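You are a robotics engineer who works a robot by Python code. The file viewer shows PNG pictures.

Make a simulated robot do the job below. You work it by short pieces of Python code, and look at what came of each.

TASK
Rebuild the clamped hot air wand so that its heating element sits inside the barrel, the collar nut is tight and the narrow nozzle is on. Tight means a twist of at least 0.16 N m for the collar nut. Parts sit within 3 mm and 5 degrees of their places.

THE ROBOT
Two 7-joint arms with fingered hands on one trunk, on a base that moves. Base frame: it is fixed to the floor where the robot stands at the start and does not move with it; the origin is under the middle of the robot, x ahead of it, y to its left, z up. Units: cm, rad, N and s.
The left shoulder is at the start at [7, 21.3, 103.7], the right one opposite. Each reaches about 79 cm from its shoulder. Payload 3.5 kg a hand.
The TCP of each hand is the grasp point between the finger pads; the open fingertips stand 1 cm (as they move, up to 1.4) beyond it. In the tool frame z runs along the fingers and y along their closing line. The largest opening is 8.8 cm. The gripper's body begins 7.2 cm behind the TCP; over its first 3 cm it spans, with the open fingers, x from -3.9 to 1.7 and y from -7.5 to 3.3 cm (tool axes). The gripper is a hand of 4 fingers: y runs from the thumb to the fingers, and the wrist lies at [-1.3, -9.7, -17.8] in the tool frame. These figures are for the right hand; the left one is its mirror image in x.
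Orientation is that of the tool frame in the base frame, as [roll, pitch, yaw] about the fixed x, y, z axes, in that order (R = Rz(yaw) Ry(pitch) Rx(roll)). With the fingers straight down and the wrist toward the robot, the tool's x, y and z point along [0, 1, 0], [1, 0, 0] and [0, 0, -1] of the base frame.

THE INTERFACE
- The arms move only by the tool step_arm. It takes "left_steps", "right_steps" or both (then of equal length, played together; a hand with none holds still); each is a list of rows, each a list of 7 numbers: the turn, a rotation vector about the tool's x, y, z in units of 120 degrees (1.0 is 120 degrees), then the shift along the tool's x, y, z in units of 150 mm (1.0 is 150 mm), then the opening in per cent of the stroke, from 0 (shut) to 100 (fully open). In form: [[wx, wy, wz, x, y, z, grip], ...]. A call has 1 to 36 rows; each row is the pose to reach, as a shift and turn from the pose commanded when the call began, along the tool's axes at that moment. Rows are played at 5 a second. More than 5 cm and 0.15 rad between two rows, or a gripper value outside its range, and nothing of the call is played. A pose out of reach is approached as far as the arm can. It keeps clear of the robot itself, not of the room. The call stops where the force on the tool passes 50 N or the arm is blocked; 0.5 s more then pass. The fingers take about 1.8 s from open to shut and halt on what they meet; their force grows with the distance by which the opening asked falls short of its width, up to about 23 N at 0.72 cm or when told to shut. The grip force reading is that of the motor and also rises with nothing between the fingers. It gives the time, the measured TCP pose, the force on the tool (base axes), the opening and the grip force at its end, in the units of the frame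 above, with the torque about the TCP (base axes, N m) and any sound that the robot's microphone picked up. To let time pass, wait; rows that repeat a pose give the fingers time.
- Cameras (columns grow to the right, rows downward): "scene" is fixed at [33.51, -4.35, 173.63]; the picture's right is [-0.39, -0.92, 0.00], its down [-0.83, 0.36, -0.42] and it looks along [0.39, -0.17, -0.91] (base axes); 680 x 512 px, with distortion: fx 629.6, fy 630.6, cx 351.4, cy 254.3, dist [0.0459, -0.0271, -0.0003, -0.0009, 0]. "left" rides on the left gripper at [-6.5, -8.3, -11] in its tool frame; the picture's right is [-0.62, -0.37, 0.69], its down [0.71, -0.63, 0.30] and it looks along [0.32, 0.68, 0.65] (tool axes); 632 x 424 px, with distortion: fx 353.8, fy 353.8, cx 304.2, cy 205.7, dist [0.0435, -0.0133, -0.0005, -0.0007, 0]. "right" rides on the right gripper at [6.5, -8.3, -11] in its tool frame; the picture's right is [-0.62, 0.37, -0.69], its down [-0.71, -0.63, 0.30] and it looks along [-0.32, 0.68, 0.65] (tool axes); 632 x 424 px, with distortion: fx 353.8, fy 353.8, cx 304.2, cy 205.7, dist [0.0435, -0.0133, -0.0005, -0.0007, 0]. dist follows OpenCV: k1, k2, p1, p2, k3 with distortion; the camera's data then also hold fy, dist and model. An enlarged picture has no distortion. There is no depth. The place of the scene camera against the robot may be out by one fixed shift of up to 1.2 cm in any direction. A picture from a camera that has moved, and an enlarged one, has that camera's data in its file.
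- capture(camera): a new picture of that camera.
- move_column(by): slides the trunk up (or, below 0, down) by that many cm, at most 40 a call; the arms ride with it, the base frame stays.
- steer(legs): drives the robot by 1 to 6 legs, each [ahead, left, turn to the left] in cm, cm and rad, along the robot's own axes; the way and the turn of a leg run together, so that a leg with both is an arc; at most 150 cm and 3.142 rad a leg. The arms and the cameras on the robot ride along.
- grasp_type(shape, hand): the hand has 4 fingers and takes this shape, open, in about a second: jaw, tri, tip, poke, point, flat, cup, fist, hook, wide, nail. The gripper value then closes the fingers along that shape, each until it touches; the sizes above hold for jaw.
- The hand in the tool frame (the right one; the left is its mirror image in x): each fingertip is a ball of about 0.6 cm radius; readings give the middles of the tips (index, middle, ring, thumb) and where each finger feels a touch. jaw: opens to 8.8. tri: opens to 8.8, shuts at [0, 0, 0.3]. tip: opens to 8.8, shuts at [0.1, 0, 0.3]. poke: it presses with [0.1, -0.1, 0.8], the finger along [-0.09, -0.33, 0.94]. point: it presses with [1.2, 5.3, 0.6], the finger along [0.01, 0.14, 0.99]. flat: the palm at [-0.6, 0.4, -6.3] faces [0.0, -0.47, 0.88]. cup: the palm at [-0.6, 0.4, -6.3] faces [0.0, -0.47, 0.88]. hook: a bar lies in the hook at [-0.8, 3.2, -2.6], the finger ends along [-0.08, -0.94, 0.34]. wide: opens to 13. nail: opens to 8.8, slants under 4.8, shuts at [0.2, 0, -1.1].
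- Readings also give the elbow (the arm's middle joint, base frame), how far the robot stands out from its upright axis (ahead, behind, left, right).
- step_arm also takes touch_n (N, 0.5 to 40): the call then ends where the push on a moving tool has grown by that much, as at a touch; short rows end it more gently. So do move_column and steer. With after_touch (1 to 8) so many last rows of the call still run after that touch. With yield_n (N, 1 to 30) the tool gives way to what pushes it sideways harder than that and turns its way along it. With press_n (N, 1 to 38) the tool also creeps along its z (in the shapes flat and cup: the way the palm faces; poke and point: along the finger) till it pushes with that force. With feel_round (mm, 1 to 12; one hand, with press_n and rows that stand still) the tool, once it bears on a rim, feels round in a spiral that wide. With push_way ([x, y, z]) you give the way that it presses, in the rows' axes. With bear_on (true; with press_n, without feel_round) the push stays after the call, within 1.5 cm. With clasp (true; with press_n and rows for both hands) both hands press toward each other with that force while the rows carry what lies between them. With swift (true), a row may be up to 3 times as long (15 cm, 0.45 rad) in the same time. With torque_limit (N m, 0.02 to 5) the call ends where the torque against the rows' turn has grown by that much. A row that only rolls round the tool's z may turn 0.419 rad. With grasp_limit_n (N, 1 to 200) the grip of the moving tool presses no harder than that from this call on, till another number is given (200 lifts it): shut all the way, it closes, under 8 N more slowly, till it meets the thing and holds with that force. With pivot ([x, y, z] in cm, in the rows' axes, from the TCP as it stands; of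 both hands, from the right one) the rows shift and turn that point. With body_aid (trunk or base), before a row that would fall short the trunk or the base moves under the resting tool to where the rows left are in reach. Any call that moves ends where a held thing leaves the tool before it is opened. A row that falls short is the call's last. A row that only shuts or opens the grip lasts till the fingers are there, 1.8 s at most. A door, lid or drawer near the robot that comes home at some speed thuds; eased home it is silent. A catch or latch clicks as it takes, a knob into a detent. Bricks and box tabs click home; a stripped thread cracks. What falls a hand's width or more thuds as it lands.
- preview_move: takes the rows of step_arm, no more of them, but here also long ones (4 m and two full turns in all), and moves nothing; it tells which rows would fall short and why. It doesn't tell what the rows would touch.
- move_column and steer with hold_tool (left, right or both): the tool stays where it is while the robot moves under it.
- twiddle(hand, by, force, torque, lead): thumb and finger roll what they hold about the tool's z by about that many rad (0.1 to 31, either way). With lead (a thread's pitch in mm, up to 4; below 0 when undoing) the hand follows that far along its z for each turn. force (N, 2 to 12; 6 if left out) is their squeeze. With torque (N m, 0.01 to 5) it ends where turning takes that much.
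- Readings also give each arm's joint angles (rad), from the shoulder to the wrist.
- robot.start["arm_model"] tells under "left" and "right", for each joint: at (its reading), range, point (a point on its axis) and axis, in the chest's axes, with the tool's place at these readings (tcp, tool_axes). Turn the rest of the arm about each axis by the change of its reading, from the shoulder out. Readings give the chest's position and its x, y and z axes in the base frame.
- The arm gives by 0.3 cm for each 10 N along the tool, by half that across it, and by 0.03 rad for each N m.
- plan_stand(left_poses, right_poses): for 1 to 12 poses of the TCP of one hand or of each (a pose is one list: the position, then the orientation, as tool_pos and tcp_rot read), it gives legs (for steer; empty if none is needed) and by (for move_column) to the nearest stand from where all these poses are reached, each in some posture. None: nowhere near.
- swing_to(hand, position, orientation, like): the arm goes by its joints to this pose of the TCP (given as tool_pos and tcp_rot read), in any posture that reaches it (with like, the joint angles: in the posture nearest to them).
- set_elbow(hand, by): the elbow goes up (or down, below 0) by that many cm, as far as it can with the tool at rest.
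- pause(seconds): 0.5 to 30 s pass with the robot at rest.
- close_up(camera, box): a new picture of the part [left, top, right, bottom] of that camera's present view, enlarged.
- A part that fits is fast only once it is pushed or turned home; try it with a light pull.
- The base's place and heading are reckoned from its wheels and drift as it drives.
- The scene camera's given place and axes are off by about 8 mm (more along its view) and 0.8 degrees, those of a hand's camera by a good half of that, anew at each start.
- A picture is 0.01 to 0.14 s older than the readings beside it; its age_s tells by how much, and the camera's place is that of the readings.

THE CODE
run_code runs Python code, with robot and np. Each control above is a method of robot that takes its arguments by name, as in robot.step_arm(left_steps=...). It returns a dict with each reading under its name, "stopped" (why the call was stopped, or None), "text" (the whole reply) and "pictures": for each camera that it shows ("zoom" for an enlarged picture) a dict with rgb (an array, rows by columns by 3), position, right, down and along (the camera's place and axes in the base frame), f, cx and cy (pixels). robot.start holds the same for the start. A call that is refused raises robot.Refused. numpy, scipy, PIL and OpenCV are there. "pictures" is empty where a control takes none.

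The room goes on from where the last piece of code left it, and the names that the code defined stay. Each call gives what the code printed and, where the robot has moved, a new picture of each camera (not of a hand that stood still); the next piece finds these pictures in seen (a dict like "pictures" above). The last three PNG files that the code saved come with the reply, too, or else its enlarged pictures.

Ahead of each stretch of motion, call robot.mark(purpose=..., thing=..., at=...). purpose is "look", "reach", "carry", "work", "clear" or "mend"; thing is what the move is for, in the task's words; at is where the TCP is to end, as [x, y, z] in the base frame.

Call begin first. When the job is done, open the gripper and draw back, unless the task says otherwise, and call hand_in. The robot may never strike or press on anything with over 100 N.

Request:
begin()

```text
The code runs in /workdir/runs/start0.
time_s: 0.0
left_tool_pos: [53.54, 17.17, 110.73]
left_tcp_rot: [-3.139, 0.001, 1.572]
left_wrist_force: [-0.6, 0.4, 0.1]
left_ft_torque: [0.0, 0.0, 0.0]
left_gripper_width: 8.73
left_grasp_force: 0.0
left_shape: jaw
left_fingertips: [[-0.46, 4.84, 0.17], [0.88, 5.01, 0.28], [2.26, 5.01, -0.03], [0.04, -4.97, 0.06]]
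left_joint angles: [2.951, 0.129, 0.307, 1.634, 0.401, -0.668, -0.141]
left_elbow: [15.14, 24.36, 132.04]
right_tool_pos: [48.21, -26.34, 109.23]
right_tcp_rot: [-3.138, 0.0, 1.571]
right_wrist_force: [0.2, 0.5, -0.8]
right_ft_torque: [0.0, -0.01, 0.02]
right_gripper_width: 8.77
right_grasp_force: 0.0
right_shape: jaw
right_fingertips: [[0.47, 4.9, 0.22], [-0.9, 5.01, 0.32], [-2.28, 4.98, 0.01], [0.01, -4.99, 0.08]]
right_joint angles: [2.965, -0.3, -0.672, 1.826, -0.799, -0.541, 0.161]
right_elbow: [14.3, -14.31, 131.47]
trunk travel left (down, up): [-60.0, 24.0]
robot x, y, heading: [-0.35, 0.09, 0.001]
stands out: [59.9, 26.5, 30.3, 32.8]
chest position: [0.15, 0.13, 103.71]
chest axes: [[1.0, 0.0, -0.0024], [0.0, 1.0, 0.0], [0.0024, 0.0, 1.0]]
at 0 s; pictures: scene, right, left
```

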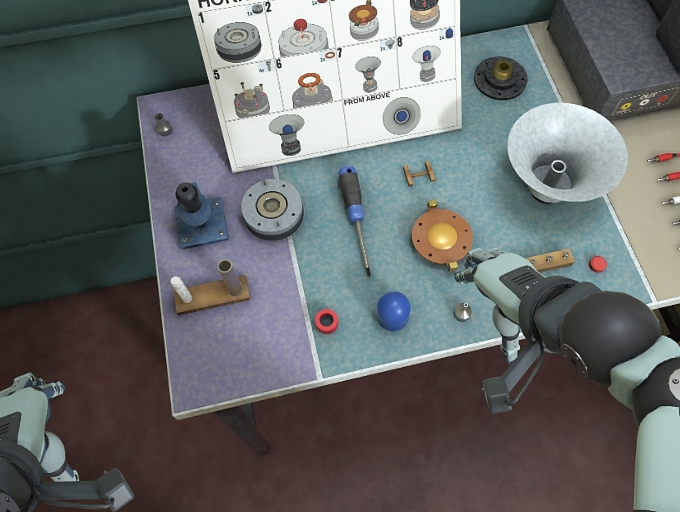

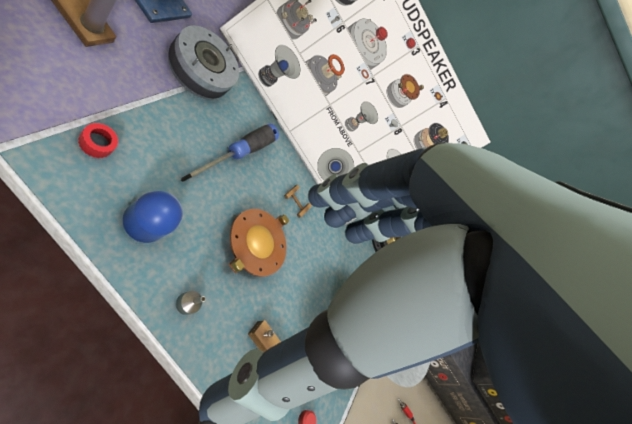

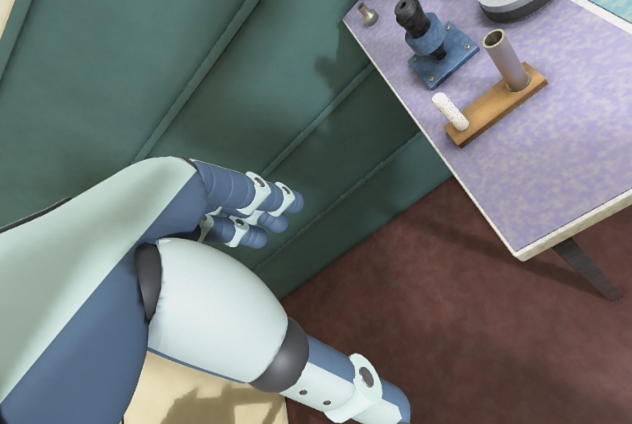

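```python
from PIL import Image
import cv2, json
print(robot.start.keys())
print(robot.start['arm_model'])
for k,p in robot.start['pictures'].items():
    print(k,{a:b for a,b in p.items() if a!='rgb'})
def save(p,name):
    Image.fromarray(p['rgb']).save(name)
Z={}
def zoom(cam,box,name):
    r=robot.close_up(camera=cam,box=box)
    p=r['pictures']['zoom']; Z[name]=p; save(p,name+'.png'); return p
p=zoom('scene',[140,160,280,265],'z1')
print({a:b for a,b in p.items() if a!='rgb'}, p['rgb'].shape)
zoom('scene',[150,235,270,325],'z2')
zoom('scene',[120,90,210,158],'z3')
```

```text
dict_keys(['stopped', 'text', 'time_s', 'left_tool_pos', 'left_tcp_rot', 'left_wrist_force', 'left_ft_torque', 'left_gripper_width', 'left_grasp_force', 'left_shape', 'left_fingertips', 'left_joint angles', 'left_elbow', 'right_tool_pos', 'right_tcp_rot', 'right_wrist_force', 'right_ft_torque', 'right_gripper_width', 'right_grasp_force', 'right_shape', 'right_fingertips', 'right_joint angles', 'right_elbow', 'trunk travel left (down, up)', 'robot x, y, heading', 'stands out', 'chest position', 'chest axes', 'pictures', 'arm_model'])
{'left': {'at': [2.95118, 0.12968, 0.30665, 1.63363, 0.4016, -0.66829, -0.14102], 'range': [[-1.15192, 2.96706], [-0.40143, 2.56563], [-2.56563, 2.56563], [0.03491, 2.51327], [-1.46608, 1.46608], [-2.00713, 2.00713], [-3.00197, 3.00197]], 'point': [[6.75, 14.54, 0.03], [6.75, 21.29, 0.03], [8.39, 22.43, 8.66], [14.94, 24.24, 28.37], [36.27, 17.76, 26.72], [43.23, 18.39, 24.88], [46.56, 18.39, 20.5]], 'axis': [[0.0, -1.0, 0.0], [-0.9824, 0.0, 0.1868], [-0.1853, -0.1293, -0.9741], [0.2735, 0.9453, -0.1775], [0.2441, 0.1103, 0.9635], [0.112, -0.9901, 0.085], [-0.6049, 0.0, 0.7963]], 'slides': [False, False, False, False, False, False, False], 'tcp': [52.99, 17.13, 7.13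], 'tool_axes': [[0.0, 1.0, 0.0], [1.0, 0.0, 0.0038], [0.0038, 0.0, -1.0]]}, 'right': {'at': [2.96497, -0.30072, -0.67178, 1.82527, -0.79884, -0.54088, 0.16057], 'range': [[-1.15192, 2.96706], [-0.40143, 2.56563], [-2.56563, 2.56563], [0.03491, 2.51327], [-1.46608, 1.46608], [-2.00713, 2.00713], [-3.00197, 3.00197]], 'point': [[6.75, -14.54, 0.03], [6.75, -21.29, 0.03], [8.21, -18.67, 8.36], [13.95, -14.27, 27.92], [31.29, -28.28, 26.33], [37.97, -27.68, 23.61], [41.3, -27.68, 19.23]], 'axis': [[0.0, -1.0, 0.0], [0.9849, 0.0, -0.1733], [0.1655, 0.2962, 0.9407], [0.5728, 0.7476, -0.3362], [-0.3623, -0.137, -0.9219], [0.1272, -0.9871, 0.0967], [0.6049, 0.0, -0.7963]], 'slides': [False, False, False, False, False, False, False], 'tcp': [47.73, -26.42, 5.87], 'tool_axes': [[0.0001, 1.0, 0.0], [1.0, -0.0001, 0.0039], [0.0039, 0.0, -1.0]]}}
scene {'position': array([ 33.51,  -4.35, 173.63]), 'right': array([-0.3929, -0.9196,  0.    ]), 'down': array([-0.8333,  0.3561, -0.423 ]), 'along': array([ 0.3889, -0.1662, -0.9061]), 'f': 629.6, 'cx': 351.4, 'cy': 254.3, 'fy': 630.6, 'dist': array([ 0.0459, -0.0271, -0.0003, -0.0009,  0.    ]), 'model': 'radial', 'age_s': 0.022}
right {'position': array([ 39.85, -19.97, 120.29]), 'right': array([ 0.3692, -0.6197,  0.6926]), 'down': array([-0.631 , -0.7143, -0.3027]), 'along': array([ 0.6822, -0.3254, -0.6548]), 'f': 353.8, 'cx': 304.2, 'cy': 205.7, 'fy': 353.8, 'dist': array([ 0.0435, -0.0133, -0.0005, -0.0007,  0.    ]), 'model': 'radial', 'age_s': 0.022}
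left {'position': array([ 45.18,  10.56, 121.6 ]), 'right': array([-0.3686, -0.6202, -0.6925]), 'down': array([-0.6312,  0.7139, -0.3034]), 'along': array([ 0.6825,  0.3253, -0.6545]), 'f': 353.8, 'cx': 304.2, 'cy': 205.7, 'fy': 353.8, 'dist': array([ 0.0435, -0.0133, -0.0005, -0.0007,  0.    ]), 'model': 'radial', 'age_s': 0.04}
{'position': array([ 33.51,  -4.35, 173.63]), 'right': array([-0.3929, -0.9196,  0.    ]), 'down': array([-0.8333,  0.3561, -0.423 ]), 'along': array([ 0.3889, -0.1662, -0.9061]), 'f': 3081.4, 'cx': 1028.7, 'cy': 460.4, 'age_s': 0.022} (513, 680, 3)
at 0 s; pictures: z1.png, z2.png, z3.png
```

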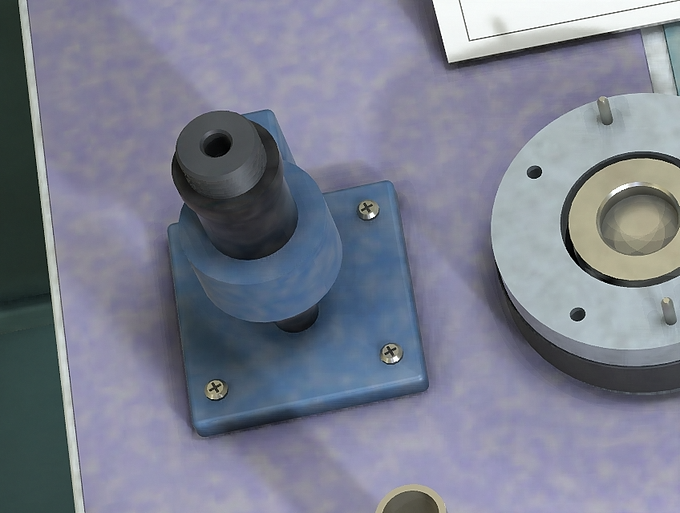

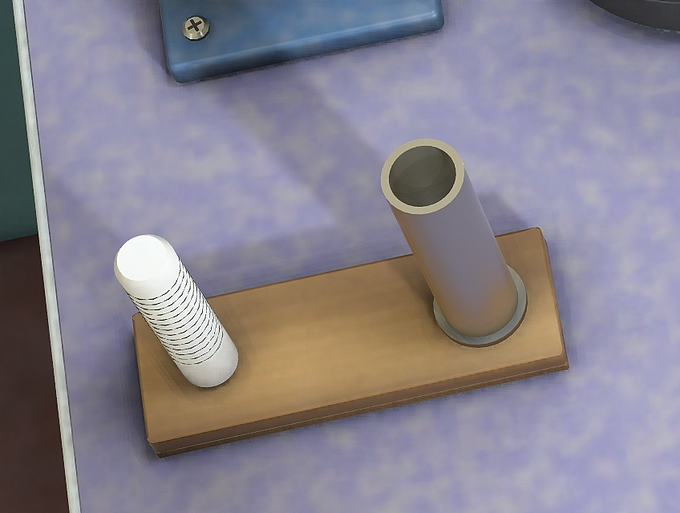

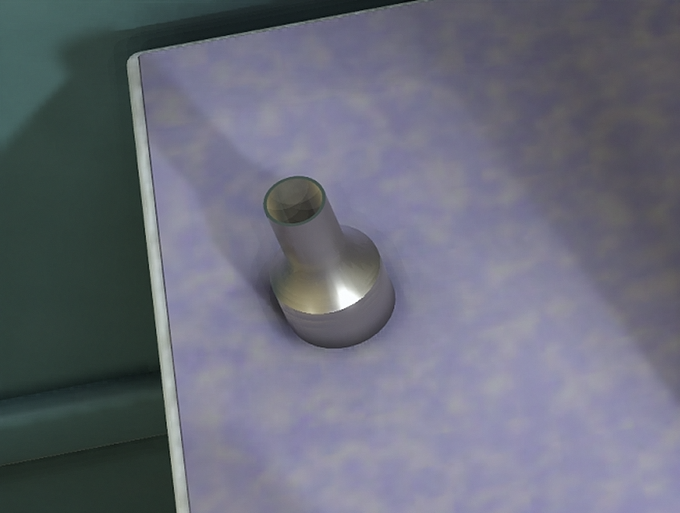

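```python
zoom('scene',[425,280,505,340],'z4')
zoom('scene',[287,290,367,350],'z5')
zoom('left',[330,0,560,160],'z6')
```

```text
at 0 s; pictures: z4.png, z5.png, z6.png
```

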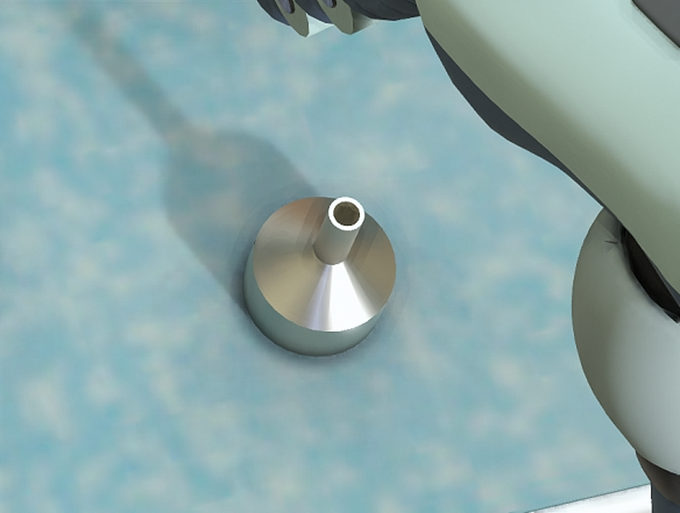

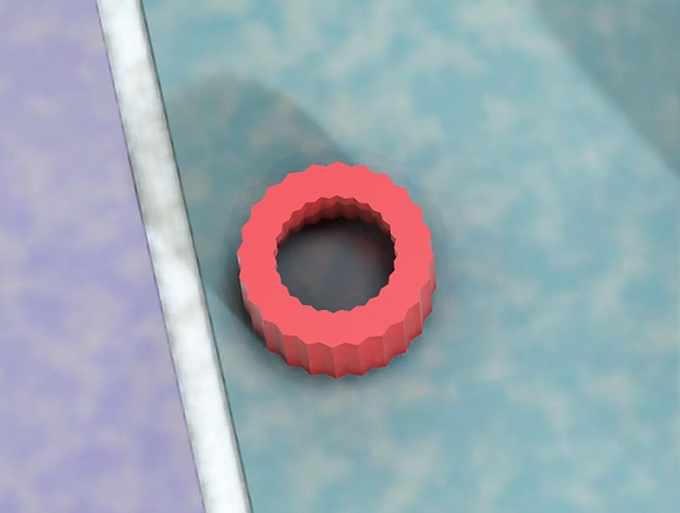

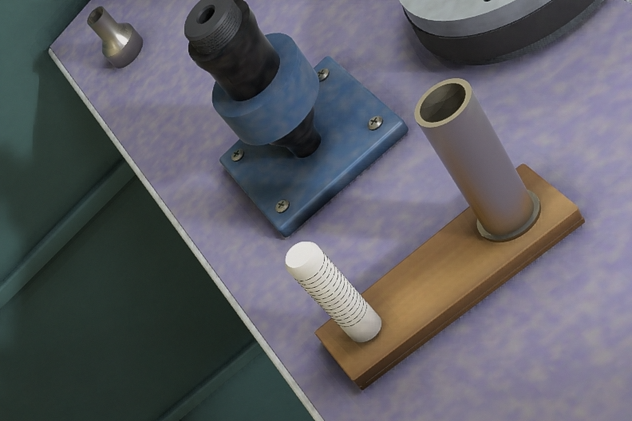

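```python
zoom('right',[50,105,150,175],'z7')
zoom('right',[145,270,245,337],'z8')
zoom('scene',[170,0,490,180],'z9')
```

```text
at 0 s; pictures: z7.png, z8.png, z9.png
```

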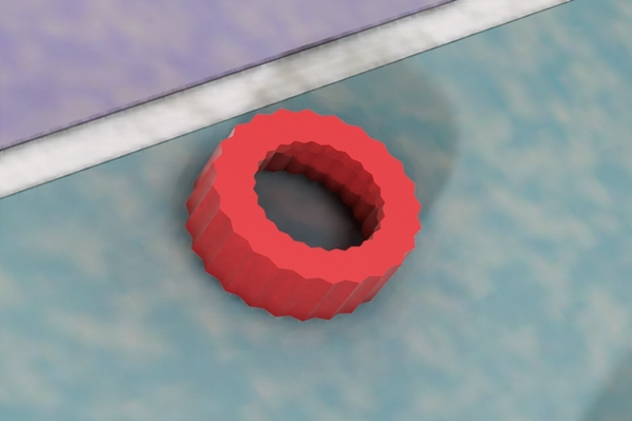

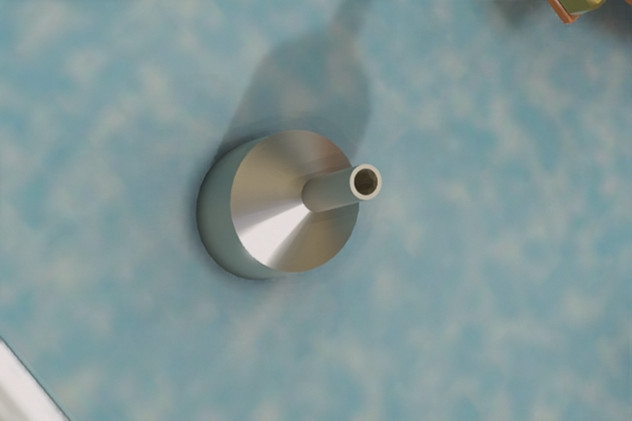

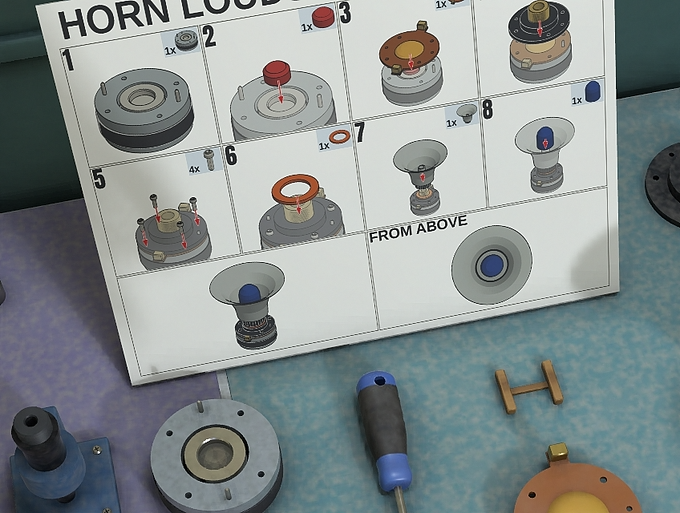

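```python
def ray(p,u,v):
    if 'dist' in p and p.get('dist') is not None and np.any(np.array(p['dist'])!=0):
        K=np.array([[p['f'],0,p['cx']],[0,p.get('fy',p['f']),p['cy']],[0,0,1]])
        x,y=cv2.undistortPoints(np.array([[[u,v]]],float),K,np.array(p['dist'],float))[0,0]
    else:
        x=(u-p['cx'])/p['f']; y=(v-p['cy'])/p.get('fy',p['f'])
    d=np.array(p['along'])+x*np.array(p['right'])+y*np.array(p['down'])
    return np.array(p['position'],float), d/np.linalg.norm(d)
def tri(*obs):
    A=np.zeros((3,3)); b=np.zeros(3); rs=[]
    for p,u,v in obs:
        o,d=ray(p,u,v); M=np.eye(3)-np.outer(d,d); A+=M; b+=M@o; rs.append((o,M))
    X=np.linalg.solve(A,b)
    return X.round(2), [round(float(np.linalg.norm(M@(X-o))),2) for o,M in rs]
def onz(p,u,v,z):
    o,d=ray(p,u,v); return (o+d*(z-o[2])/d[2])
def proj(p,X):
    d=np.array(X,float)-np.array(p['position'])
    c=np.array([d@np.array(p['right']),d@np.array(p['down']),d@np.array(p['along'])])
    if 'dist' in p and p.get('dist') is not None and np.any(np.array(p['dist'])!=0):
        K=np.array([[p['f'],0,p['cx']],[0,p.get('fy',p['f']),p['cy']],[0,0,1]])
        return cv2.projectPoints(c.reshape(1,3),np.zeros(3),np.zeros(3),K,np.array(p['dist'],float))[0].ravel()
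    return np.array([p['cx']+p['f']*c[0]/c[2],p['cy']+p.get('fy',p['f'])*c[1]/c[2]])
print('wand top',tri((Z['z1'],216,144),(Z['z6'],206,14)))
print('screw FL',tri((Z['z1'],216,389),(Z['z6'],282,206)))
print('screw FR',tri((Z['z1'],391,353),(Z['z6'],376,123)))
print('screw BR',tri((Z['z1'],368,209),(Z['z6'],323,74)))
print('elem top',tri((Z['z2'],145,259),(Z['z6'],303,258)))
print('barrel top',tri((Z['z2'],422,176),(Z['z6'],444,102)))
print('rack corner',tri((Z['z2'],149,443),(Z['z6'],360,383)))
print('rack corner',tri((Z['z2'],566,355),(Z['z6'],584,217)))
print('wide top',tri((Z['z3'],295,200),(Z['z6'],97,16)))
print('nut top',tri((Z['z5'],335,253),(Z['z7'],318,195)))
print('nozzle top',tri((Z['z4'],346,213),(Z['z8'],365,182)))
print('nozzle cone base',tri((Z['z4'],324,263),(Z['z8'],295,201)))
zoom('left',[460,10,560,110],'z10')
zoom('left',[415,80,490,150],'z11')
zoom('left',[375,0,475,80],'z12')
```

```text
wand top (array([89.51, -0.73, 89.74]), [0.3, 0.3])
screw FL (array([87.73,  2.66, 78.34]), [0.28, 0.28])
screw FR (array([86.54, -3.35, 78.45]), [0.34, 0.34])
screw BR (array([92.25, -4.4 , 78.57]), [0.35, 0.35])
elem top (array([77.64,  5.36, 85.31]), [0.29, 0.29])
barrel top (array([75.88, -2.22, 87.48]), [0.34, 0.34])
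rack corner (array([75.95,  7.65, 77.55]), [0.41, 0.41])
rack corner (array([73.78, -3.96, 77.46]), [0.42, 0.42])
wide top (array([111.33,  -0.66,  81.38]), [0.38, 0.38])
nut top (array([ 65.04, -13.39,  78.74]), [0.34, 0.34])
nozzle top (array([ 59.71, -36.16,  75.46]), [0.02, 0.02])
nozzle cone base (array([ 59.9 , -36.38,  71.85]), [0.02, 0.02])
at 0 s; pictures: z10.png, z11.png, z12.png
```

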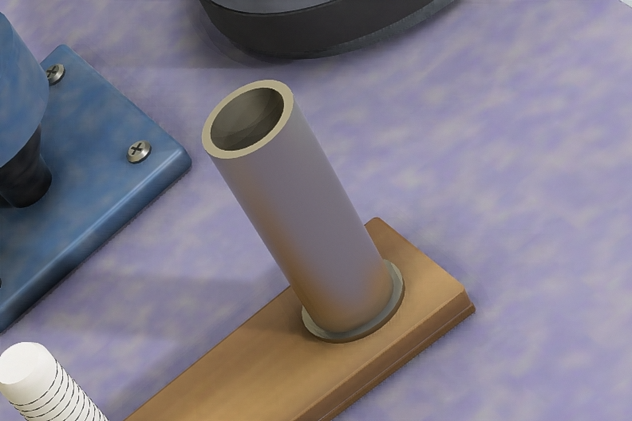

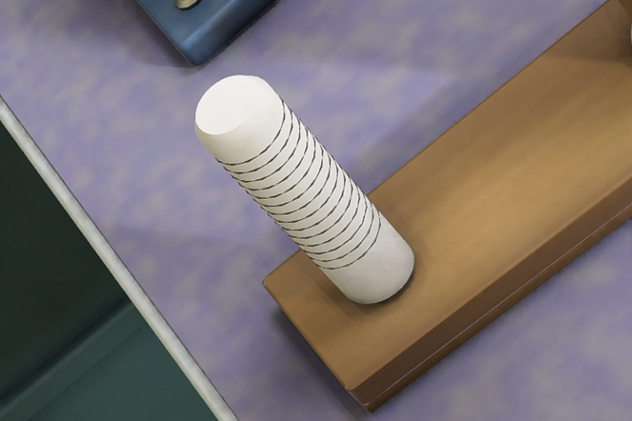

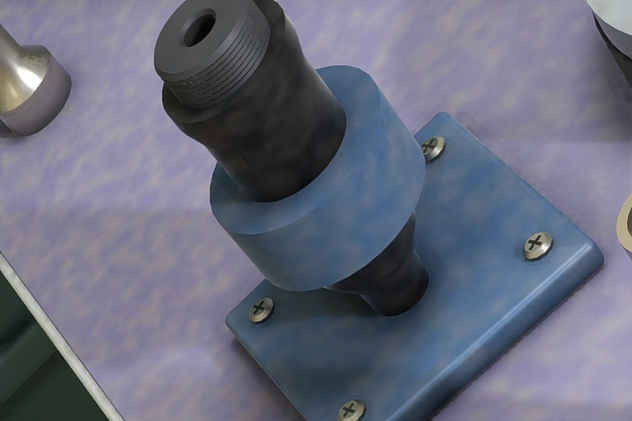

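```python
S0=robot.start['pictures']['scene']; L0=robot.start['pictures']['left']; R0=robot.start['pictures']['right']
for n,(u,v) in dict(FL=(173,413),BL=(137,97),Fmid=(318,380),Fr=(500,339),FR=(652,302),sheetL=(232,170),sheetR=(461,128),leg=(262,452),magnet=(272,212),ball=(393,312)).items():
    print(n,onz(S0,u,v,76).round(1))
print('leg foot',onz(S0,262,452,0).round(1), tri((S0,262,452),(L0,617,297)))
zoom('scene',[230,150,340,250],'a1')
zoom('right',[155,10,290,110],'a2')
zoom('right',[40,0,200,70],'a3')
```

```text
FL [61.6 13.2 76. ]
BL [122.2   2.5  76. ]
Fmid [57.6 -9.  76. ]
Fr [ 52.2 -38.3  76. ]
FR [ 48.1 -64.2  76. ]
sheetL [99.5 -8.9 76. ]
sheetR [ 91.4 -51.5  76. ]
leg [50.9  2.7 76. ]
magnet [ 88.5 -12.6  76. ]
ball [ 63.1 -24.4  76. ]
leg foot [64.4  8.1  0. ] (array([63.45,  7.88,  4.23]), [0.15, 0.15])
at 0 s; pictures: a1.png, a2.png, a3.png
```

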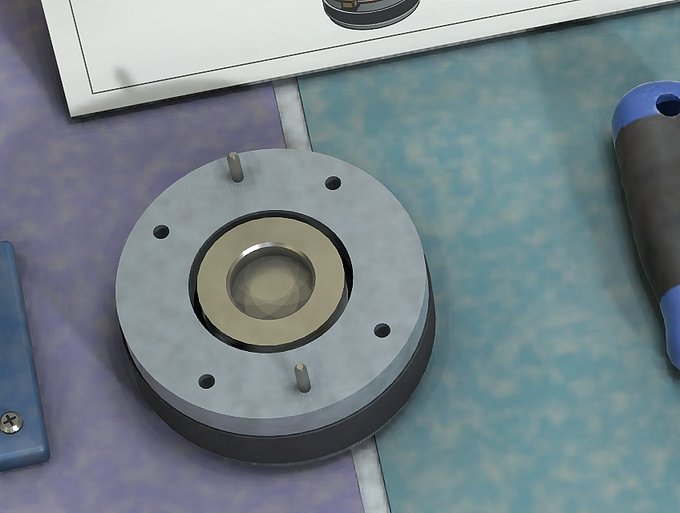

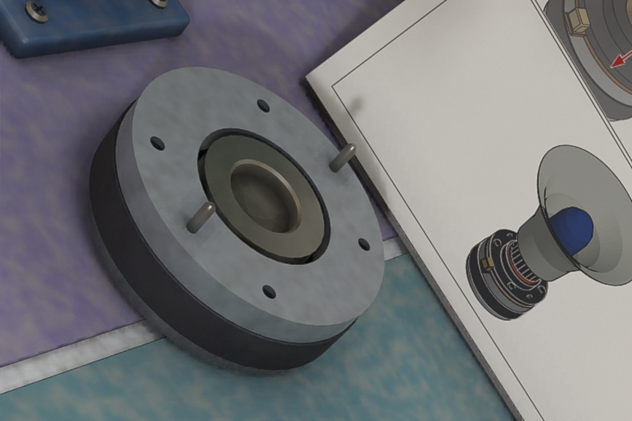

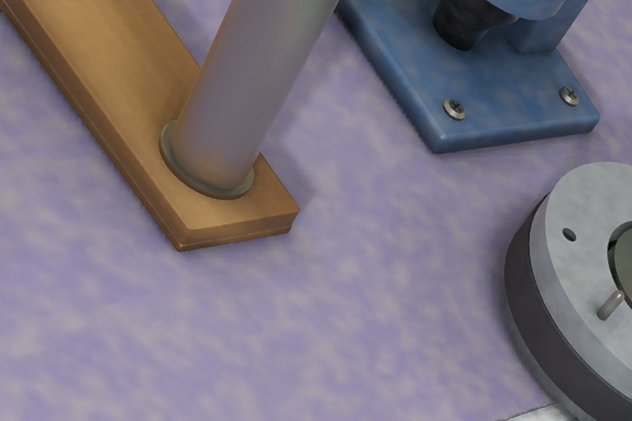

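```python
zoom('scene',[355,150,495,285],'a4')
zoom('right',[170,165,330,285],'a5')
zoom('left',[470,190,632,310],'a6')
```

```text
at 0 s; pictures: a4.png, a5.png, a6.png
```

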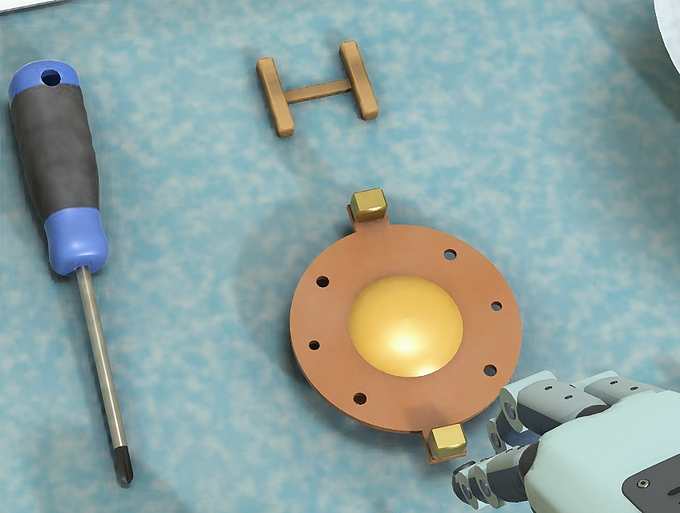

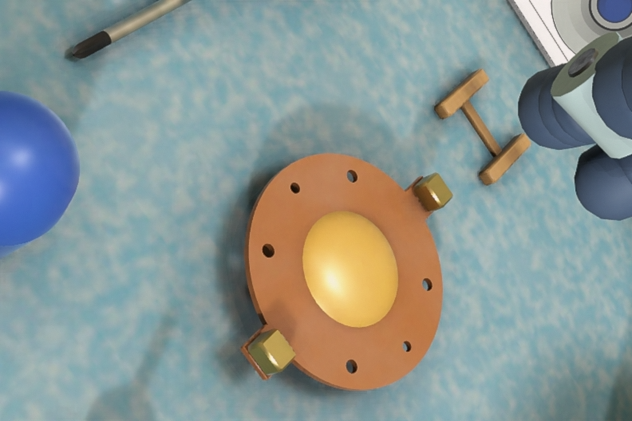

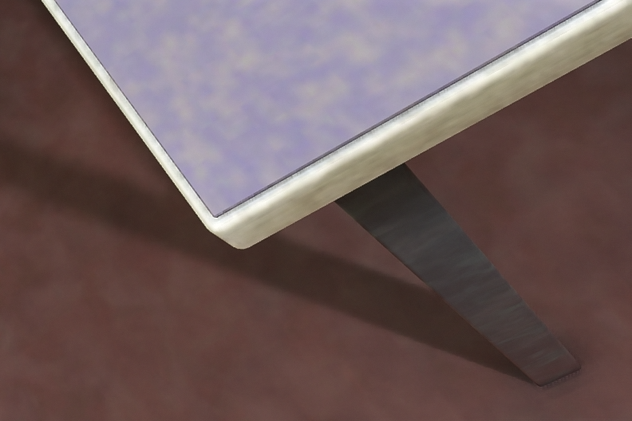

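```python
from scipy.spatial.transform import Rotation as Rot
from PIL import ImageDraw
def Rm(rpy): return Rot.from_euler('xyz',rpy).as_matrix()
st=robot.start
def pose(r,h): return np.array(r[h+'_tool_pos'],float), Rm(r[h+'_tcp_rot'])
def overlay(p,pts,name,rad=0.6):
    im=Image.fromarray(p['rgb']).copy(); d=ImageDraw.Draw(im)
    for X in pts:
        u,v=proj(p,X); dist=(np.array(X)-p['position'])@p['along']; rr=p['f']*rad/dist
        d.ellipse([u-rr,v-rr,u+rr,v+rr],outline=(255,0,0)); d.point([u,v],fill=(255,255,0))
    im.save(name)
for h,box in (('left',[200,160,340,260]),('right',[290,165,430,260])):
    P,R=pose(st,h)
    tips=[P+R@np.array(t) for t in st[h+'_fingertips']]
    p=zoom(h,box,'t'+h)
    print([proj(st['pictures'][h],t).round(1) for t in tips])
    overlay(p,tips,'t'+h+'.png')
P,R=pose(st,'right')
p=zoom('scene',[440,230,560,370],'ts')
overlay(p,[P+R@np.array(t) for t in st['right_fingertips']],'ts.png')
```

```text
[array([284.2, 194.4]), array([269.6, 211.3]), array([250.2, 227.8]), array([371.5, 387.7])]
[array([318.2, 191.6]), array([333.1, 209.6]), array([352.3, 226.3]), array([226.8, 383.3])]
at 0 s; pictures: tleft.png, tright.png, ts.png
```

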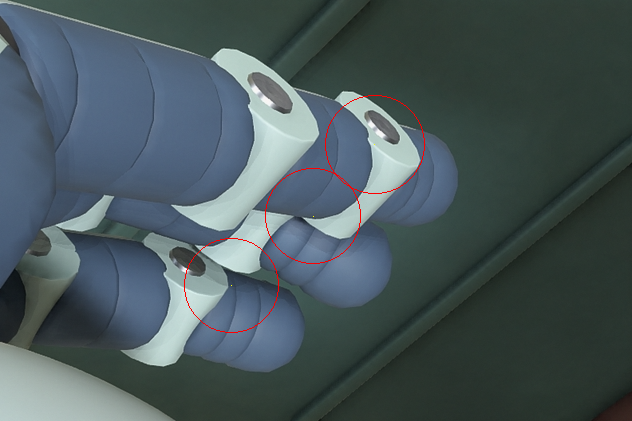

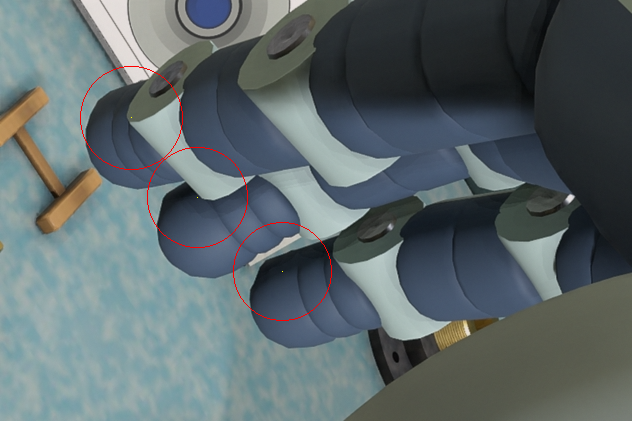

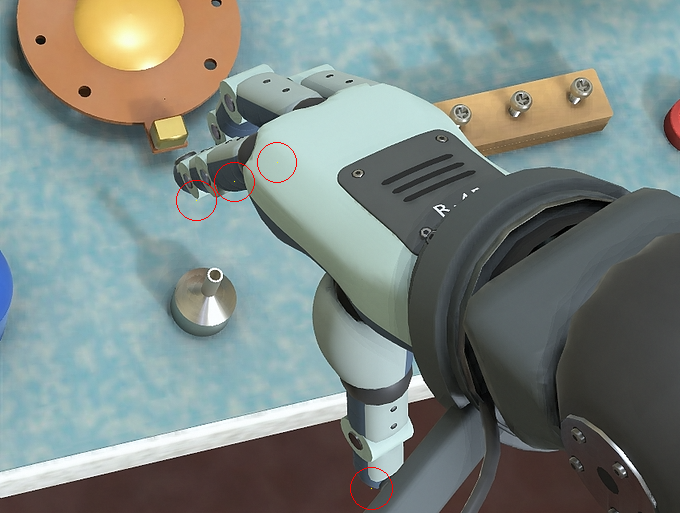

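```python
from scipy.optimize import least_squares
CAM={'z1':'scene','z2':'scene','z3':'scene','z4':'scene','z5':'scene','z9':'scene','a1':'scene','a4':'scene','ts':'scene',
     'z6':'left','z10':'left','z11':'left','z12':'left','a6':'left','tleft':'left','z7':'right','z8':'right','a2':'right','a3':'right','a5':'right','tright':'right'}
for k,c in CAM.items(): Z[k]['cam']=c; Z[k]['stand']=0
STAND=0
def zoom(cam,box,name):
    r=robot.close_up(camera=cam,box=box)
    p=r['pictures']['zoom']; p['cam']=cam; p['stand']=STAND; Z[name]=p; save(p,name+'.png'); return p
zoom('left',[340,350,440,424],'tl2'); zoom('right',[180,350,280,424],'tr2'); zoom('scene',[150,375,230,435],'a7')
```

```text
at 0 s; pictures: tl2.png, tr2.png, a7.png
```

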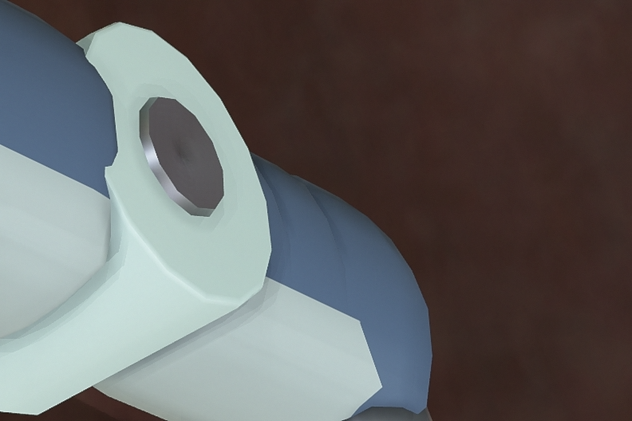

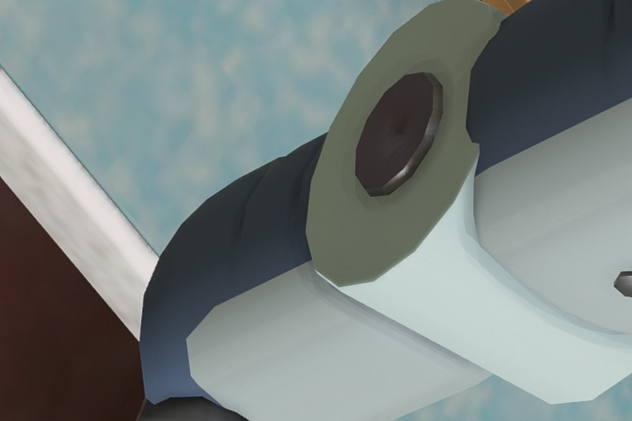

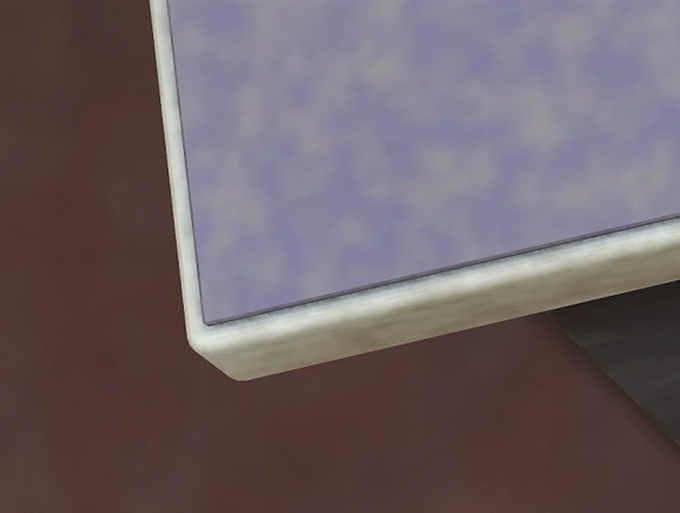

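```python
OBS={ # landmark: [(pic,u,v)]
'wand':[('z1',216,144),('z6',206,14),('z12',198,27.5)],
'sFL':[('z1',216,389),('z6',282,206),('z12',351,411),('z2',195,27)],
'sFR':[('z1',391,353),('z6',376,123),('z12',538,245),('z10',139,151),('a3',455,109),('a2',37,12),('a1',11,422)],
'sBR':[('z1',368,209),('z6',323,74),('z12',432,148),('a3',569,96)],
'elem':[('z2',145,259),('z6',303,258),('z11',228,105)],
'barrel':[('z2',422,176),('z6',444,102),('z10',248,119)],
'wide':[('z3',295,200),('z6',97,16)],
'nut':[('z5',335,253),('z7',318,195)],
'noz':[('z4',346,213),('z8',365,182)],
'nozc':[('z4',324,263),('z8',295,201)],
'm1':[('a1',161,232),('a2',263,105),('z1',534,172)],
'm2':[('a1',333,183),('a2',364,244)],
'm3':[('a1',382,330),('a2',269,292)],
'm4':[('a1',206,381),('a2',157,144),('a3',569,234),('z1',577,314)],
'sheet':[('a1',92,94),('a2',332,86)],
'd1':[('a4',322,282),('a5',351.5,176)],
'd2':[('a4',314,345),('a5',295,188)],
'd3':[('a4',360,399),('a5',268,250.5)],
'd4':[('a4',490,370),('a5',351,367)],
'd5':[('a4',496.5,306),('a5',406.5,346.5)],
'd6':[('a4',450,254.5),('a5',427,284.5)],
'matFL':[('a7',205,325),('a6',216,217)],
'rackFR':[('z2',563,355),('z10',465,291),('a3',187,229)],
}
FIX=[] # (pic,u,v,X,sigma_px)
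Pl,Rl=pose(st,'left'); Pr,Rr=pose(st,'right')
for t,uv in zip(st['left_fingertips'],[('tleft',410,177),('tleft',342,258),('tleft',256,325),('tl2',312,335)]): FIX.append((*uv,Pl+Rl@np.array(t),6 if uv[0]=='tleft' else 20))
for t,uv in zip(st['right_fingertips'],[('tright',137,137),('tright',208,227),('tright',299,298),('tr2',262,335)]): FIX.append((*uv,Pr+Rr@np.array(t),6 if uv[0]=='tright' else 20))
FIX.append(('ts',193,171,Pr+Rr@np.array(st['right_fingertips'][0]),4))
LEVEL=[['m1','m2','m3','m4'],['d1','d2','d3','d4','d5','d6'],['sFL','sFR','sBR']]
COR={c:np.zeros(6) for c in ('scene','left','right')}
DR={0:np.zeros(4)}
def corr(p,COR_=None,DR_=None):
    C=(COR_ or COR)[p['cam']]
    A=np.array([p['right'],p['down'],p['along']],float).T
    U,_,Vt=np.linalg.svd(A); A=U@Vt
    o=np.array(p['position'],float)+A@C[:3]; A=A@Rot.from_rotvec(C[3:]).as_matrix()
    if p['cam']!='scene':
        d=(DR_ or DR)[p['stand']]
        Rz=Rot.from_rotvec([0,0,d[3]]).as_matrix(); c=np.array([80,0,0.])
        o=Rz@(o-c)+c+d[:3]; A=Rz@A
    q=dict(p); q['position']=o; q['right'],q['down'],q['along']=A.T
    return q
PT={}
def BA(verbose=True,ref=0):
    names=list(OBS); stands=[s for s in DR if s!=ref]
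    X0=[PT[n] if n in PT else tri(*[(corr(Z[k]),u,v) for k,u,v in OBS[n]])[0] for n in names]
    x0=np.concatenate([COR[c] for c in ('scene','left','right')]+[DR[s] for s in stands]+X0)
    def unpack(x):
        C={c:x[6*i:6*i+6] for i,c in enumerate(('scene','left','right'))}
        D={ref:np.zeros(4)}; D.update({s:x[18+4*i:22+4*i] for i,s in enumerate(stands)})
        X=dict(zip(names,x[18+4*len(stands):].reshape(-1,3))); return C,D,X
    def res(x,lab=None):
        C,D,X=unpack(x); r=[]; cache={}
        def cp(k):
            if k not in cache: cache[k]=corr(Z[k],C,D)
            return cache[k]
        for n in names:
            for k,u,v in OBS[n]:
                e=(proj(cp(k),X[n])-[u,v]); r+=list(e/1.5)
                if lab is not None: lab.append((n,k,e.round(1)))
        D0={s:np.zeros(4) for s in D}
        for k,u,v,Xf,s in FIX:
            q=corr(Z[k],C,D0) if Z[k]['cam']!='scene' else cp(k)
            if Z[k]['cam']=='scene':
                d=D[Z[k]['stand']]; c=np.array([80,0,0.]); Xf=Rot.from_rotvec([0,0,d[3]]).apply(Xf-c)+c+d[:3]
            e=proj(q,Xf)-[u,v]; r+=list(e/s)
            if lab is not None: lab.append(('fix',k,e.round(1)))
        for g in LEVEL:
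            zz=np.array([X[n][2] for n in g]); r+=list((zz-zz.mean())/0.03)
        r+=list(C['scene'][:3]/1.0)+list(C['scene'][3:]/0.012)
        for c in ('left','right'): r+=list(C[c][:3]/0.4)+list(C[c][3:]/0.007)
        for s in stands: r+=list(D[s]/[0.7,0.7,0.1,0.015])
        return np.array(r)
    sol=least_squares(res,x0,loss='soft_l1',x_scale='jac')
    C,D,X=unpack(sol.x); COR.update(C); DR.update(D); PT.update(X)
    lab=[]; res(sol.x,lab)
    if verbose:
        print('cost',sol.cost)
        for c in C: print(c,C[c][:3].round(2),np.degrees(C[c][3:]).round(2))
        print({s:D[s].round(3) for s in D})
        print([(a,b,tuple(e)) for a,b,e in lab if np.abs(e).max()>2.5])
BA()
for n in PT: print(n,PT[n].round(2))
```

```text
cost 12.528181378138257
scene [ 0.07  0.94 -0.  ] [0.28 0.02 0.97]
left [-0.37 -0.47  0.45] [-0.1  -0.09  0.41]
right [-0.02 -0.29  0.78] [-0.   -0.08  0.06]
{0: array([0., 0., 0., 0.])}
[('elem', 'z6', (np.float64(-2.3), np.float64(-2.9))), ('fix', 'tleft', (np.float64(-4.1), np.float64(3.4))), ('fix', 'tleft', (np.float64(0.2), np.float64(-5.2))), ('fix', 'tleft', (np.float64(2.8), np.float64(-1.1))), ('fix', 'tl2', (np.float64(-7.2), np.float64(2.5))), ('fix', 'tright', (np.float64(1.3), np.float64(3.3))), ('fix', 'tright', (np.float64(-0.9), np.float64(-4.3))), ('fix', 'tright', (np.float64(-3.0), np.float64(1.8))), ('fix', 'tr2', (np.float64(11.9), np.float64(-17.2))), ('fix', 'ts', (np.float64(1.6), np.float64(2.7)))]
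wand [89.47 -0.72 89.94]
sFL [87.76  2.7  78.65]
sFR [86.6  -3.27 78.65]
sBR [92.35 -4.37 78.64]
elem [77.25  5.46 86.44]
barrel [75.78 -2.03 87.88]
wide [111.9   -0.86  81.09]
nut [ 64.71 -13.35  79.5 ]
noz [ 57.26 -33.6   82.05]
nozc [ 57.29 -33.64  79.32]
m1 [ 89.68 -10.08  81.39]
m2 [ 89.1  -15.91  81.39]
m3 [ 83.28 -15.34  81.39]
m4 [83.86 -9.5  81.39]
sheet [97.55 -9.99 78.66]
d1 [ 73.62 -34.25  79.87]
d2 [ 71.   -32.53  79.87]
d3 [ 67.89 -33.17  79.87]
d4 [ 66.8  -38.91  79.87]
d5 [ 69.44 -40.65  79.87]
d6 [ 72.54 -40.01  79.87]
matFL [60.99 12.87 78.18]
rackFR [73.53 -3.6  78.78]
at 0 s; pictures: none, as the robot has not moved
```

```python
AM=robot.start['arm_model']
def rv(a,t):
    K=np.array([[0,-a[2],a[1]],[a[2],0,-a[0]],[-a[1],a[0],0]]); return np.eye(3)+np.sin(t)*K+(1-np.cos(t))*K@K
MOD={}
for h in AM:
    m=AM[h]; ax=np.array(m['axis'],float); ax/=np.linalg.norm(ax,axis=1)[:,None]
    T=np.array(m['tool_axes'],float).T; U,_,Vt=np.linalg.svd(T)
    MOD[h]=(np.array(m['at']),np.array(m['range']),np.array(m['point'],float),ax,np.array(m['tcp'],float),U@Vt)
def fk(h,q):
    at,rg,pt,ax,tcp,T=MOD[h]; R=np.eye(3); t=np.zeros(3); P=[];A=[]
    for i in range(7):
        P.append(R@pt[i]+t); A.append(R@ax[i])
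        Ri=rv(ax[i],q[i]-at[i]); t=t+R@(pt[i]-Ri@pt[i]); R=R@Ri
    return R@tcp+t,R@T,np.array(P),np.array(A)
def ik(h,p,Rt,q0,it=60,marg=0.05):
    rg=MOD[h][1]; q=np.array(q0,float); mid=rg.mean(1)
    for k in range(it):
        x,R,P,A=fk(h,q)
        e=np.r_[(p-x)/20,Rot.from_matrix(Rt@R.T).as_rotvec()]
        if np.linalg.norm(e)<5e-4: break
        J=np.vstack([np.cross(A,x-P).T/20,A.T])
        act=np.ones(7)
        for _ in range(3):
            Ja=J*act; dq=Ja.T@np.linalg.solve(Ja@Ja.T+1e-3*np.eye(6),e)
            bad=((q+dq>rg[:,1]-marg)&(dq>0)&(q>=rg[:,1]-marg-1e-6))|((q+dq<rg[:,0]+marg)&(dq<0)&(q<=rg[:,0]+marg+1e-6))
            if not bad.any(): break
            act[bad]=0
        n=np.abs(dq).max()
        if n>0.3: dq*=0.3/n
        q=np.clip(q+dq,rg[:,0]+marg,rg[:,1]-marg)
    return q,np.linalg.norm(e)
RD=np.array([[0,1,0],[1,0,0],[0,0,-1.]]).T
def Rz(a): return rv(np.array([0,0,1.]),a)
def Ry(a): return rv(np.array([0,1.,0]),a)
def Rx(a): return rv(np.array([1.,0,0]),a)
def ori(h,yaw,tilt=0):
    # yaw deg about vertical; tilt deg about tool y so the hand leans to its ring-finger side
    s=1 if h=='right' else -1
    return Rz(np.radians(yaw))@RD@Ry(s*np.radians(tilt))
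for h in ('left','right'):
    R=ori(h,0,40); print(h,'wrist offset',(R@np.array([-1.3 if h=='right' else 1.3,-9.7,-17.8])).round(1),'cam',(R@np.array([6.5 if h=='right' else -6.5,-8.3,-11])).round(1))
def tochest(stand,p,R):
    x,y,th,z=stand; return Rz(-th)@(np.array(p,float)-[x,y,z]),Rz(-th)@R
def yawrange(h,stand,p,tilt):
    q0=MOD[h][0]; out=[]
    best=None
    for y0 in (0,-30,30):
        q,e=ik(h,*tochest(stand,p,ori(h,y0,tilt)),q0,it=150)
        if e<2e-3: best=(y0,q);break
    if best is None: return None
    for sg in (-1,1):
        y,q=best
        while abs(y)<180:
            qn,e=ik(h,*tochest(stand,p,ori(h,y+5*sg,tilt)),q)
            if e>2e-3: break
            y+=5*sg;q=qn
        out.append(y)
    return out
import time
t=time.time()
for stand in [(24,0,0,103.7),(28,0,0,103.7),(28,0,-0.18,103.7),(28,-8,-0.18,103.7),(28,0,0,113.7),(28,0,0,123.7),(28,0,0,93.7)]:
    print(stand)
    for h in ('left','right'):
        print('  ',h,'nut turn',yawrange(h,stand,[89.5,-.7,90],40),'hi',yawrange(h,stand,[89.5,-.7,108],0),'lo',yawrange(h,stand,[89.5,-.7,97],0),'nutpick',yawrange(h,stand,[64.7,-13.3,78.7],40),'elem',yawrange(h,stand,[77.2,5.5,85],0),'noz',yawrange(h,stand,[57.3,-33.6,78.7],0))
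print(time.time()-t)
```

```text
left wrist offset [-9.7 12.4 12.8] cam [-8.3  2.1 12.6]
right wrist offset [ -9.7 -12.4  12.8] cam [-8.3 -2.1 12.6]
(24, 0, 0, 103.7)
   left nut turn [-35, 70] hi [-45, -5] lo [-70, 10] nutpick [-105, 25] elem [-180, 65] noz None
   right nut turn [-70, 35] hi [0, 50] lo [-15, 70] nutpick [-10, 180] elem [-25, 140] noz [15, 180]
(28, 0, 0, 103.7)
   left nut turn [-50, 70] hi [-75, 5] lo [-95, 20] nutpick [-115, 15] elem [-180, 70] noz None
   right nut turn [-75, 50] hi [-10, 75] lo [-25, 95] nutpick [5, 165] elem [-30, 170] noz None
(28, 0, -0.18, 103.7)
   left nut turn [-65, 85] hi [-95, 30] lo [-115, 45] nutpick [-145, 10] elem [-180, 110] noz None
   right nut turn [-60, 35] hi [20, 45] lo [0, 70] nutpick [-10, 165] elem [-10, 130] noz [20, 170]
(28, -8, -0.18, 103.7)
   left nut turn [-65, 100] hi [-105, 50] lo [-125, 65] nutpick [-175, -10] elem [-180, 180] noz None
   right nut turn [-55, 30] hi None lo None nutpick [-30, 145] elem [20, 95] noz None
(28, 0, 0, 113.7)
   left nut turn [-45, 70] hi [-90, 20] lo [-100, 30] nutpick [-105, 15] elem [-180, 70] noz None
   right nut turn [-75, 45] hi [-25, 95] lo [-35, 100] nutpick [-75, 165] elem [-25, 160] noz [-5, 175]
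(28, 0, 0, 123.7)
   left nut turn [-35, 95] hi [-100, 30] lo [-95, 60] nutpick [-90, 70] elem [-180, 65] noz None
   right nut turn [-95, 35] hi [-30, 100] lo [-65, 95] nutpick [-85, 180] elem [-25, 140] noz [-50, 180]
(28, 0, 0, 93.7)
   left nut turn [-50, 70] hi [-30, 0] lo [-75, 5] nutpick [-125, 25] elem [-180, 65] noz None
   right nut turn [-70, 50] hi [-10, 35] lo [-10, 80] nutpick [15, 175] elem [-30, 165] noz None
22.964657068252563
at 0 s; pictures: none, as the robot has not moved
```

```python
for stand in [(28,0,0,119),(28,-3,-0.1,119),(28,-3,-0.1,123),(29,0,-0.15,121),(30,-2,-0.08,121)]:
    print(stand)
    h='left'
    print('  L nut turn',yawrange(h,stand,[89.5,-.7,90],40),'nut hi',yawrange(h,stand,[89.5,-.7,102],40),'hi',yawrange(h,stand,[89.5,-.7,108],0),'nutpick',yawrange(h,stand,[64.7,-13.3,78.7],40),'barrel',yawrange(h,stand,[75.8,-2,86],0))
    h='right'
    print('  R noz',yawrange(h,stand,[57.3,-33.6,78.7],0),'place',yawrange(h,stand,[89.5,-.7,103],0))
def pz(p,R): return list(map(float,p))+list(map(float,Rot.from_matrix(R).as_euler('xyz')))
r=robot.plan_stand(left_poses=[pz([77.2,5.5,85],ori('left',-30)),pz([89.5,-.7,108],ori('left',-30)),pz([64.7,-13.3,78.7],ori('left',0,40)),pz([89.5,-.7,90],ori('left',80,40)),pz([89.5,-.7,90],ori('left',-35,40))],right_poses=[pz([57.3,-33.6,78.7],ori('right',40)),pz([89.5,-.7,103],ori('right',40))])
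print(r)
```

```text
(28, 0, 0, 119)
  L nut turn [-40, 70] nut hi [-50, 70] hi [-95, 25] nutpick [-100, 65] barrel [-180, 35]
  R noz [-180, 180] place [-30, 100]
(28, -3, -0.1, 119)
  L nut turn [-50, 85] nut hi [-60, 85] hi [-115, 45] nutpick [-120, 55] barrel [-180, 65]
  R noz [-180, 180] place [-20, 85]
(28, -3, -0.1, 123)
  L nut turn [-45, 85] nut hi [-60, 85] hi [-115, 50] nutpick [-110, 65] barrel [-180, 65]
  R noz [-85, 180] place [-30, 85]
(29, 0, -0.15, 121)
  L nut turn [-55, 80] nut hi [-65, 80] hi [-125, 45] nutpick [-115, 55] barrel [-180, 60]
  R noz [-180, 180] place [-40, 85]
(30, -2, -0.08, 121)
  L nut turn [-55, 80] nut hi [-65, 80] hi [-125, 45] nutpick [-115, 55] barrel [-180, 55]
  R noz [-80, 175] place [-20, 100]
{'stopped': None, 'text': 'legs: [[37.5, -7.5, 0.0]]\nby: 20.0', 'legs': [[37.5, -7.5, 0.0]], 'by': 20.0, 'pictures': {}}
at 0 s; pictures: scene
```

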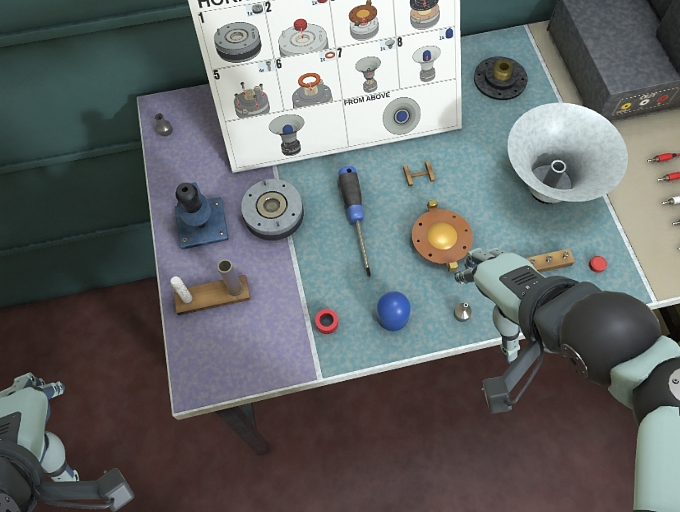

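```python
def show(r):
    print(r['text'])
robot.mark(purpose='reach',thing='heating element',at=[77.2,5.5,85.3])
r=robot.move_column(by=17,hold_tool='both'); print(r['stopped'],r['chest position'],r['left_tool_pos'],r['right_tool_pos'])
r=robot.steer(legs=[[30,-3,-0.08]]); show(r); LAST=r
```

```text
None [0.26, 0.08, 111.11] [53.56, 17.18, 110.7] [48.34, -26.49, 109.21]
time_s: 4.6
left_tool_pos: [84.7, 8.53, 110.46]
left_tcp_rot: [-3.137, -0.001, 1.49]
left_wrist_force: [-0.1, -0.5, -1.1]
left_ft_torque: [-0.01, 0.01, -0.01]
left_gripper_width: 8.73
left_grasp_force: 0.1
left_shape: jaw
left_fingertips: [[-0.46, 4.84, 0.17], [0.88, 5.01, 0.28], [2.26, 5.01, -0.03], [0.04, -4.97, 0.06]]
left_joint angles: [2.883, 0.162, 0.309, 1.813, 0.377, -0.433, -0.094]
left_elbow: [48.6, 19.79, 138.52]
right_tool_pos: [75.82, -34.42, 109.36]
right_tcp_rot: [-3.137, -0.001, 1.488]
right_wrist_force: [0.5, -0.3, -0.5]
right_ft_torque: [-0.02, 0.0, -0.01]
right_gripper_width: 8.77
right_grasp_force: 0.0
right_shape: jaw
right_fingertips: [[0.47, 4.9, 0.22], [-0.9, 5.01, 0.32], [-2.28, 4.98, 0.01], [0.01, -4.99, 0.08]]
right_joint angles: [2.869, -0.339, -0.665, 2.011, -0.749, -0.311, 0.056]
right_elbow: [45.5, -18.45, 137.51]
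trunk travel left (down, up): [-67.4, 16.6]
robot x, y, heading: [29.54, -4.05, -0.081]
stands out: [60.1, 26.5, 31.2, 32.1]
chest position: [30.07, -4.3, 111.05]
chest axes: [[0.9967, -0.0817, -0.0035], [0.0817, 0.9967, 0.0], [0.0035, -0.0003, 1.0]]
at 5 s; pictures: scene, right, left
```

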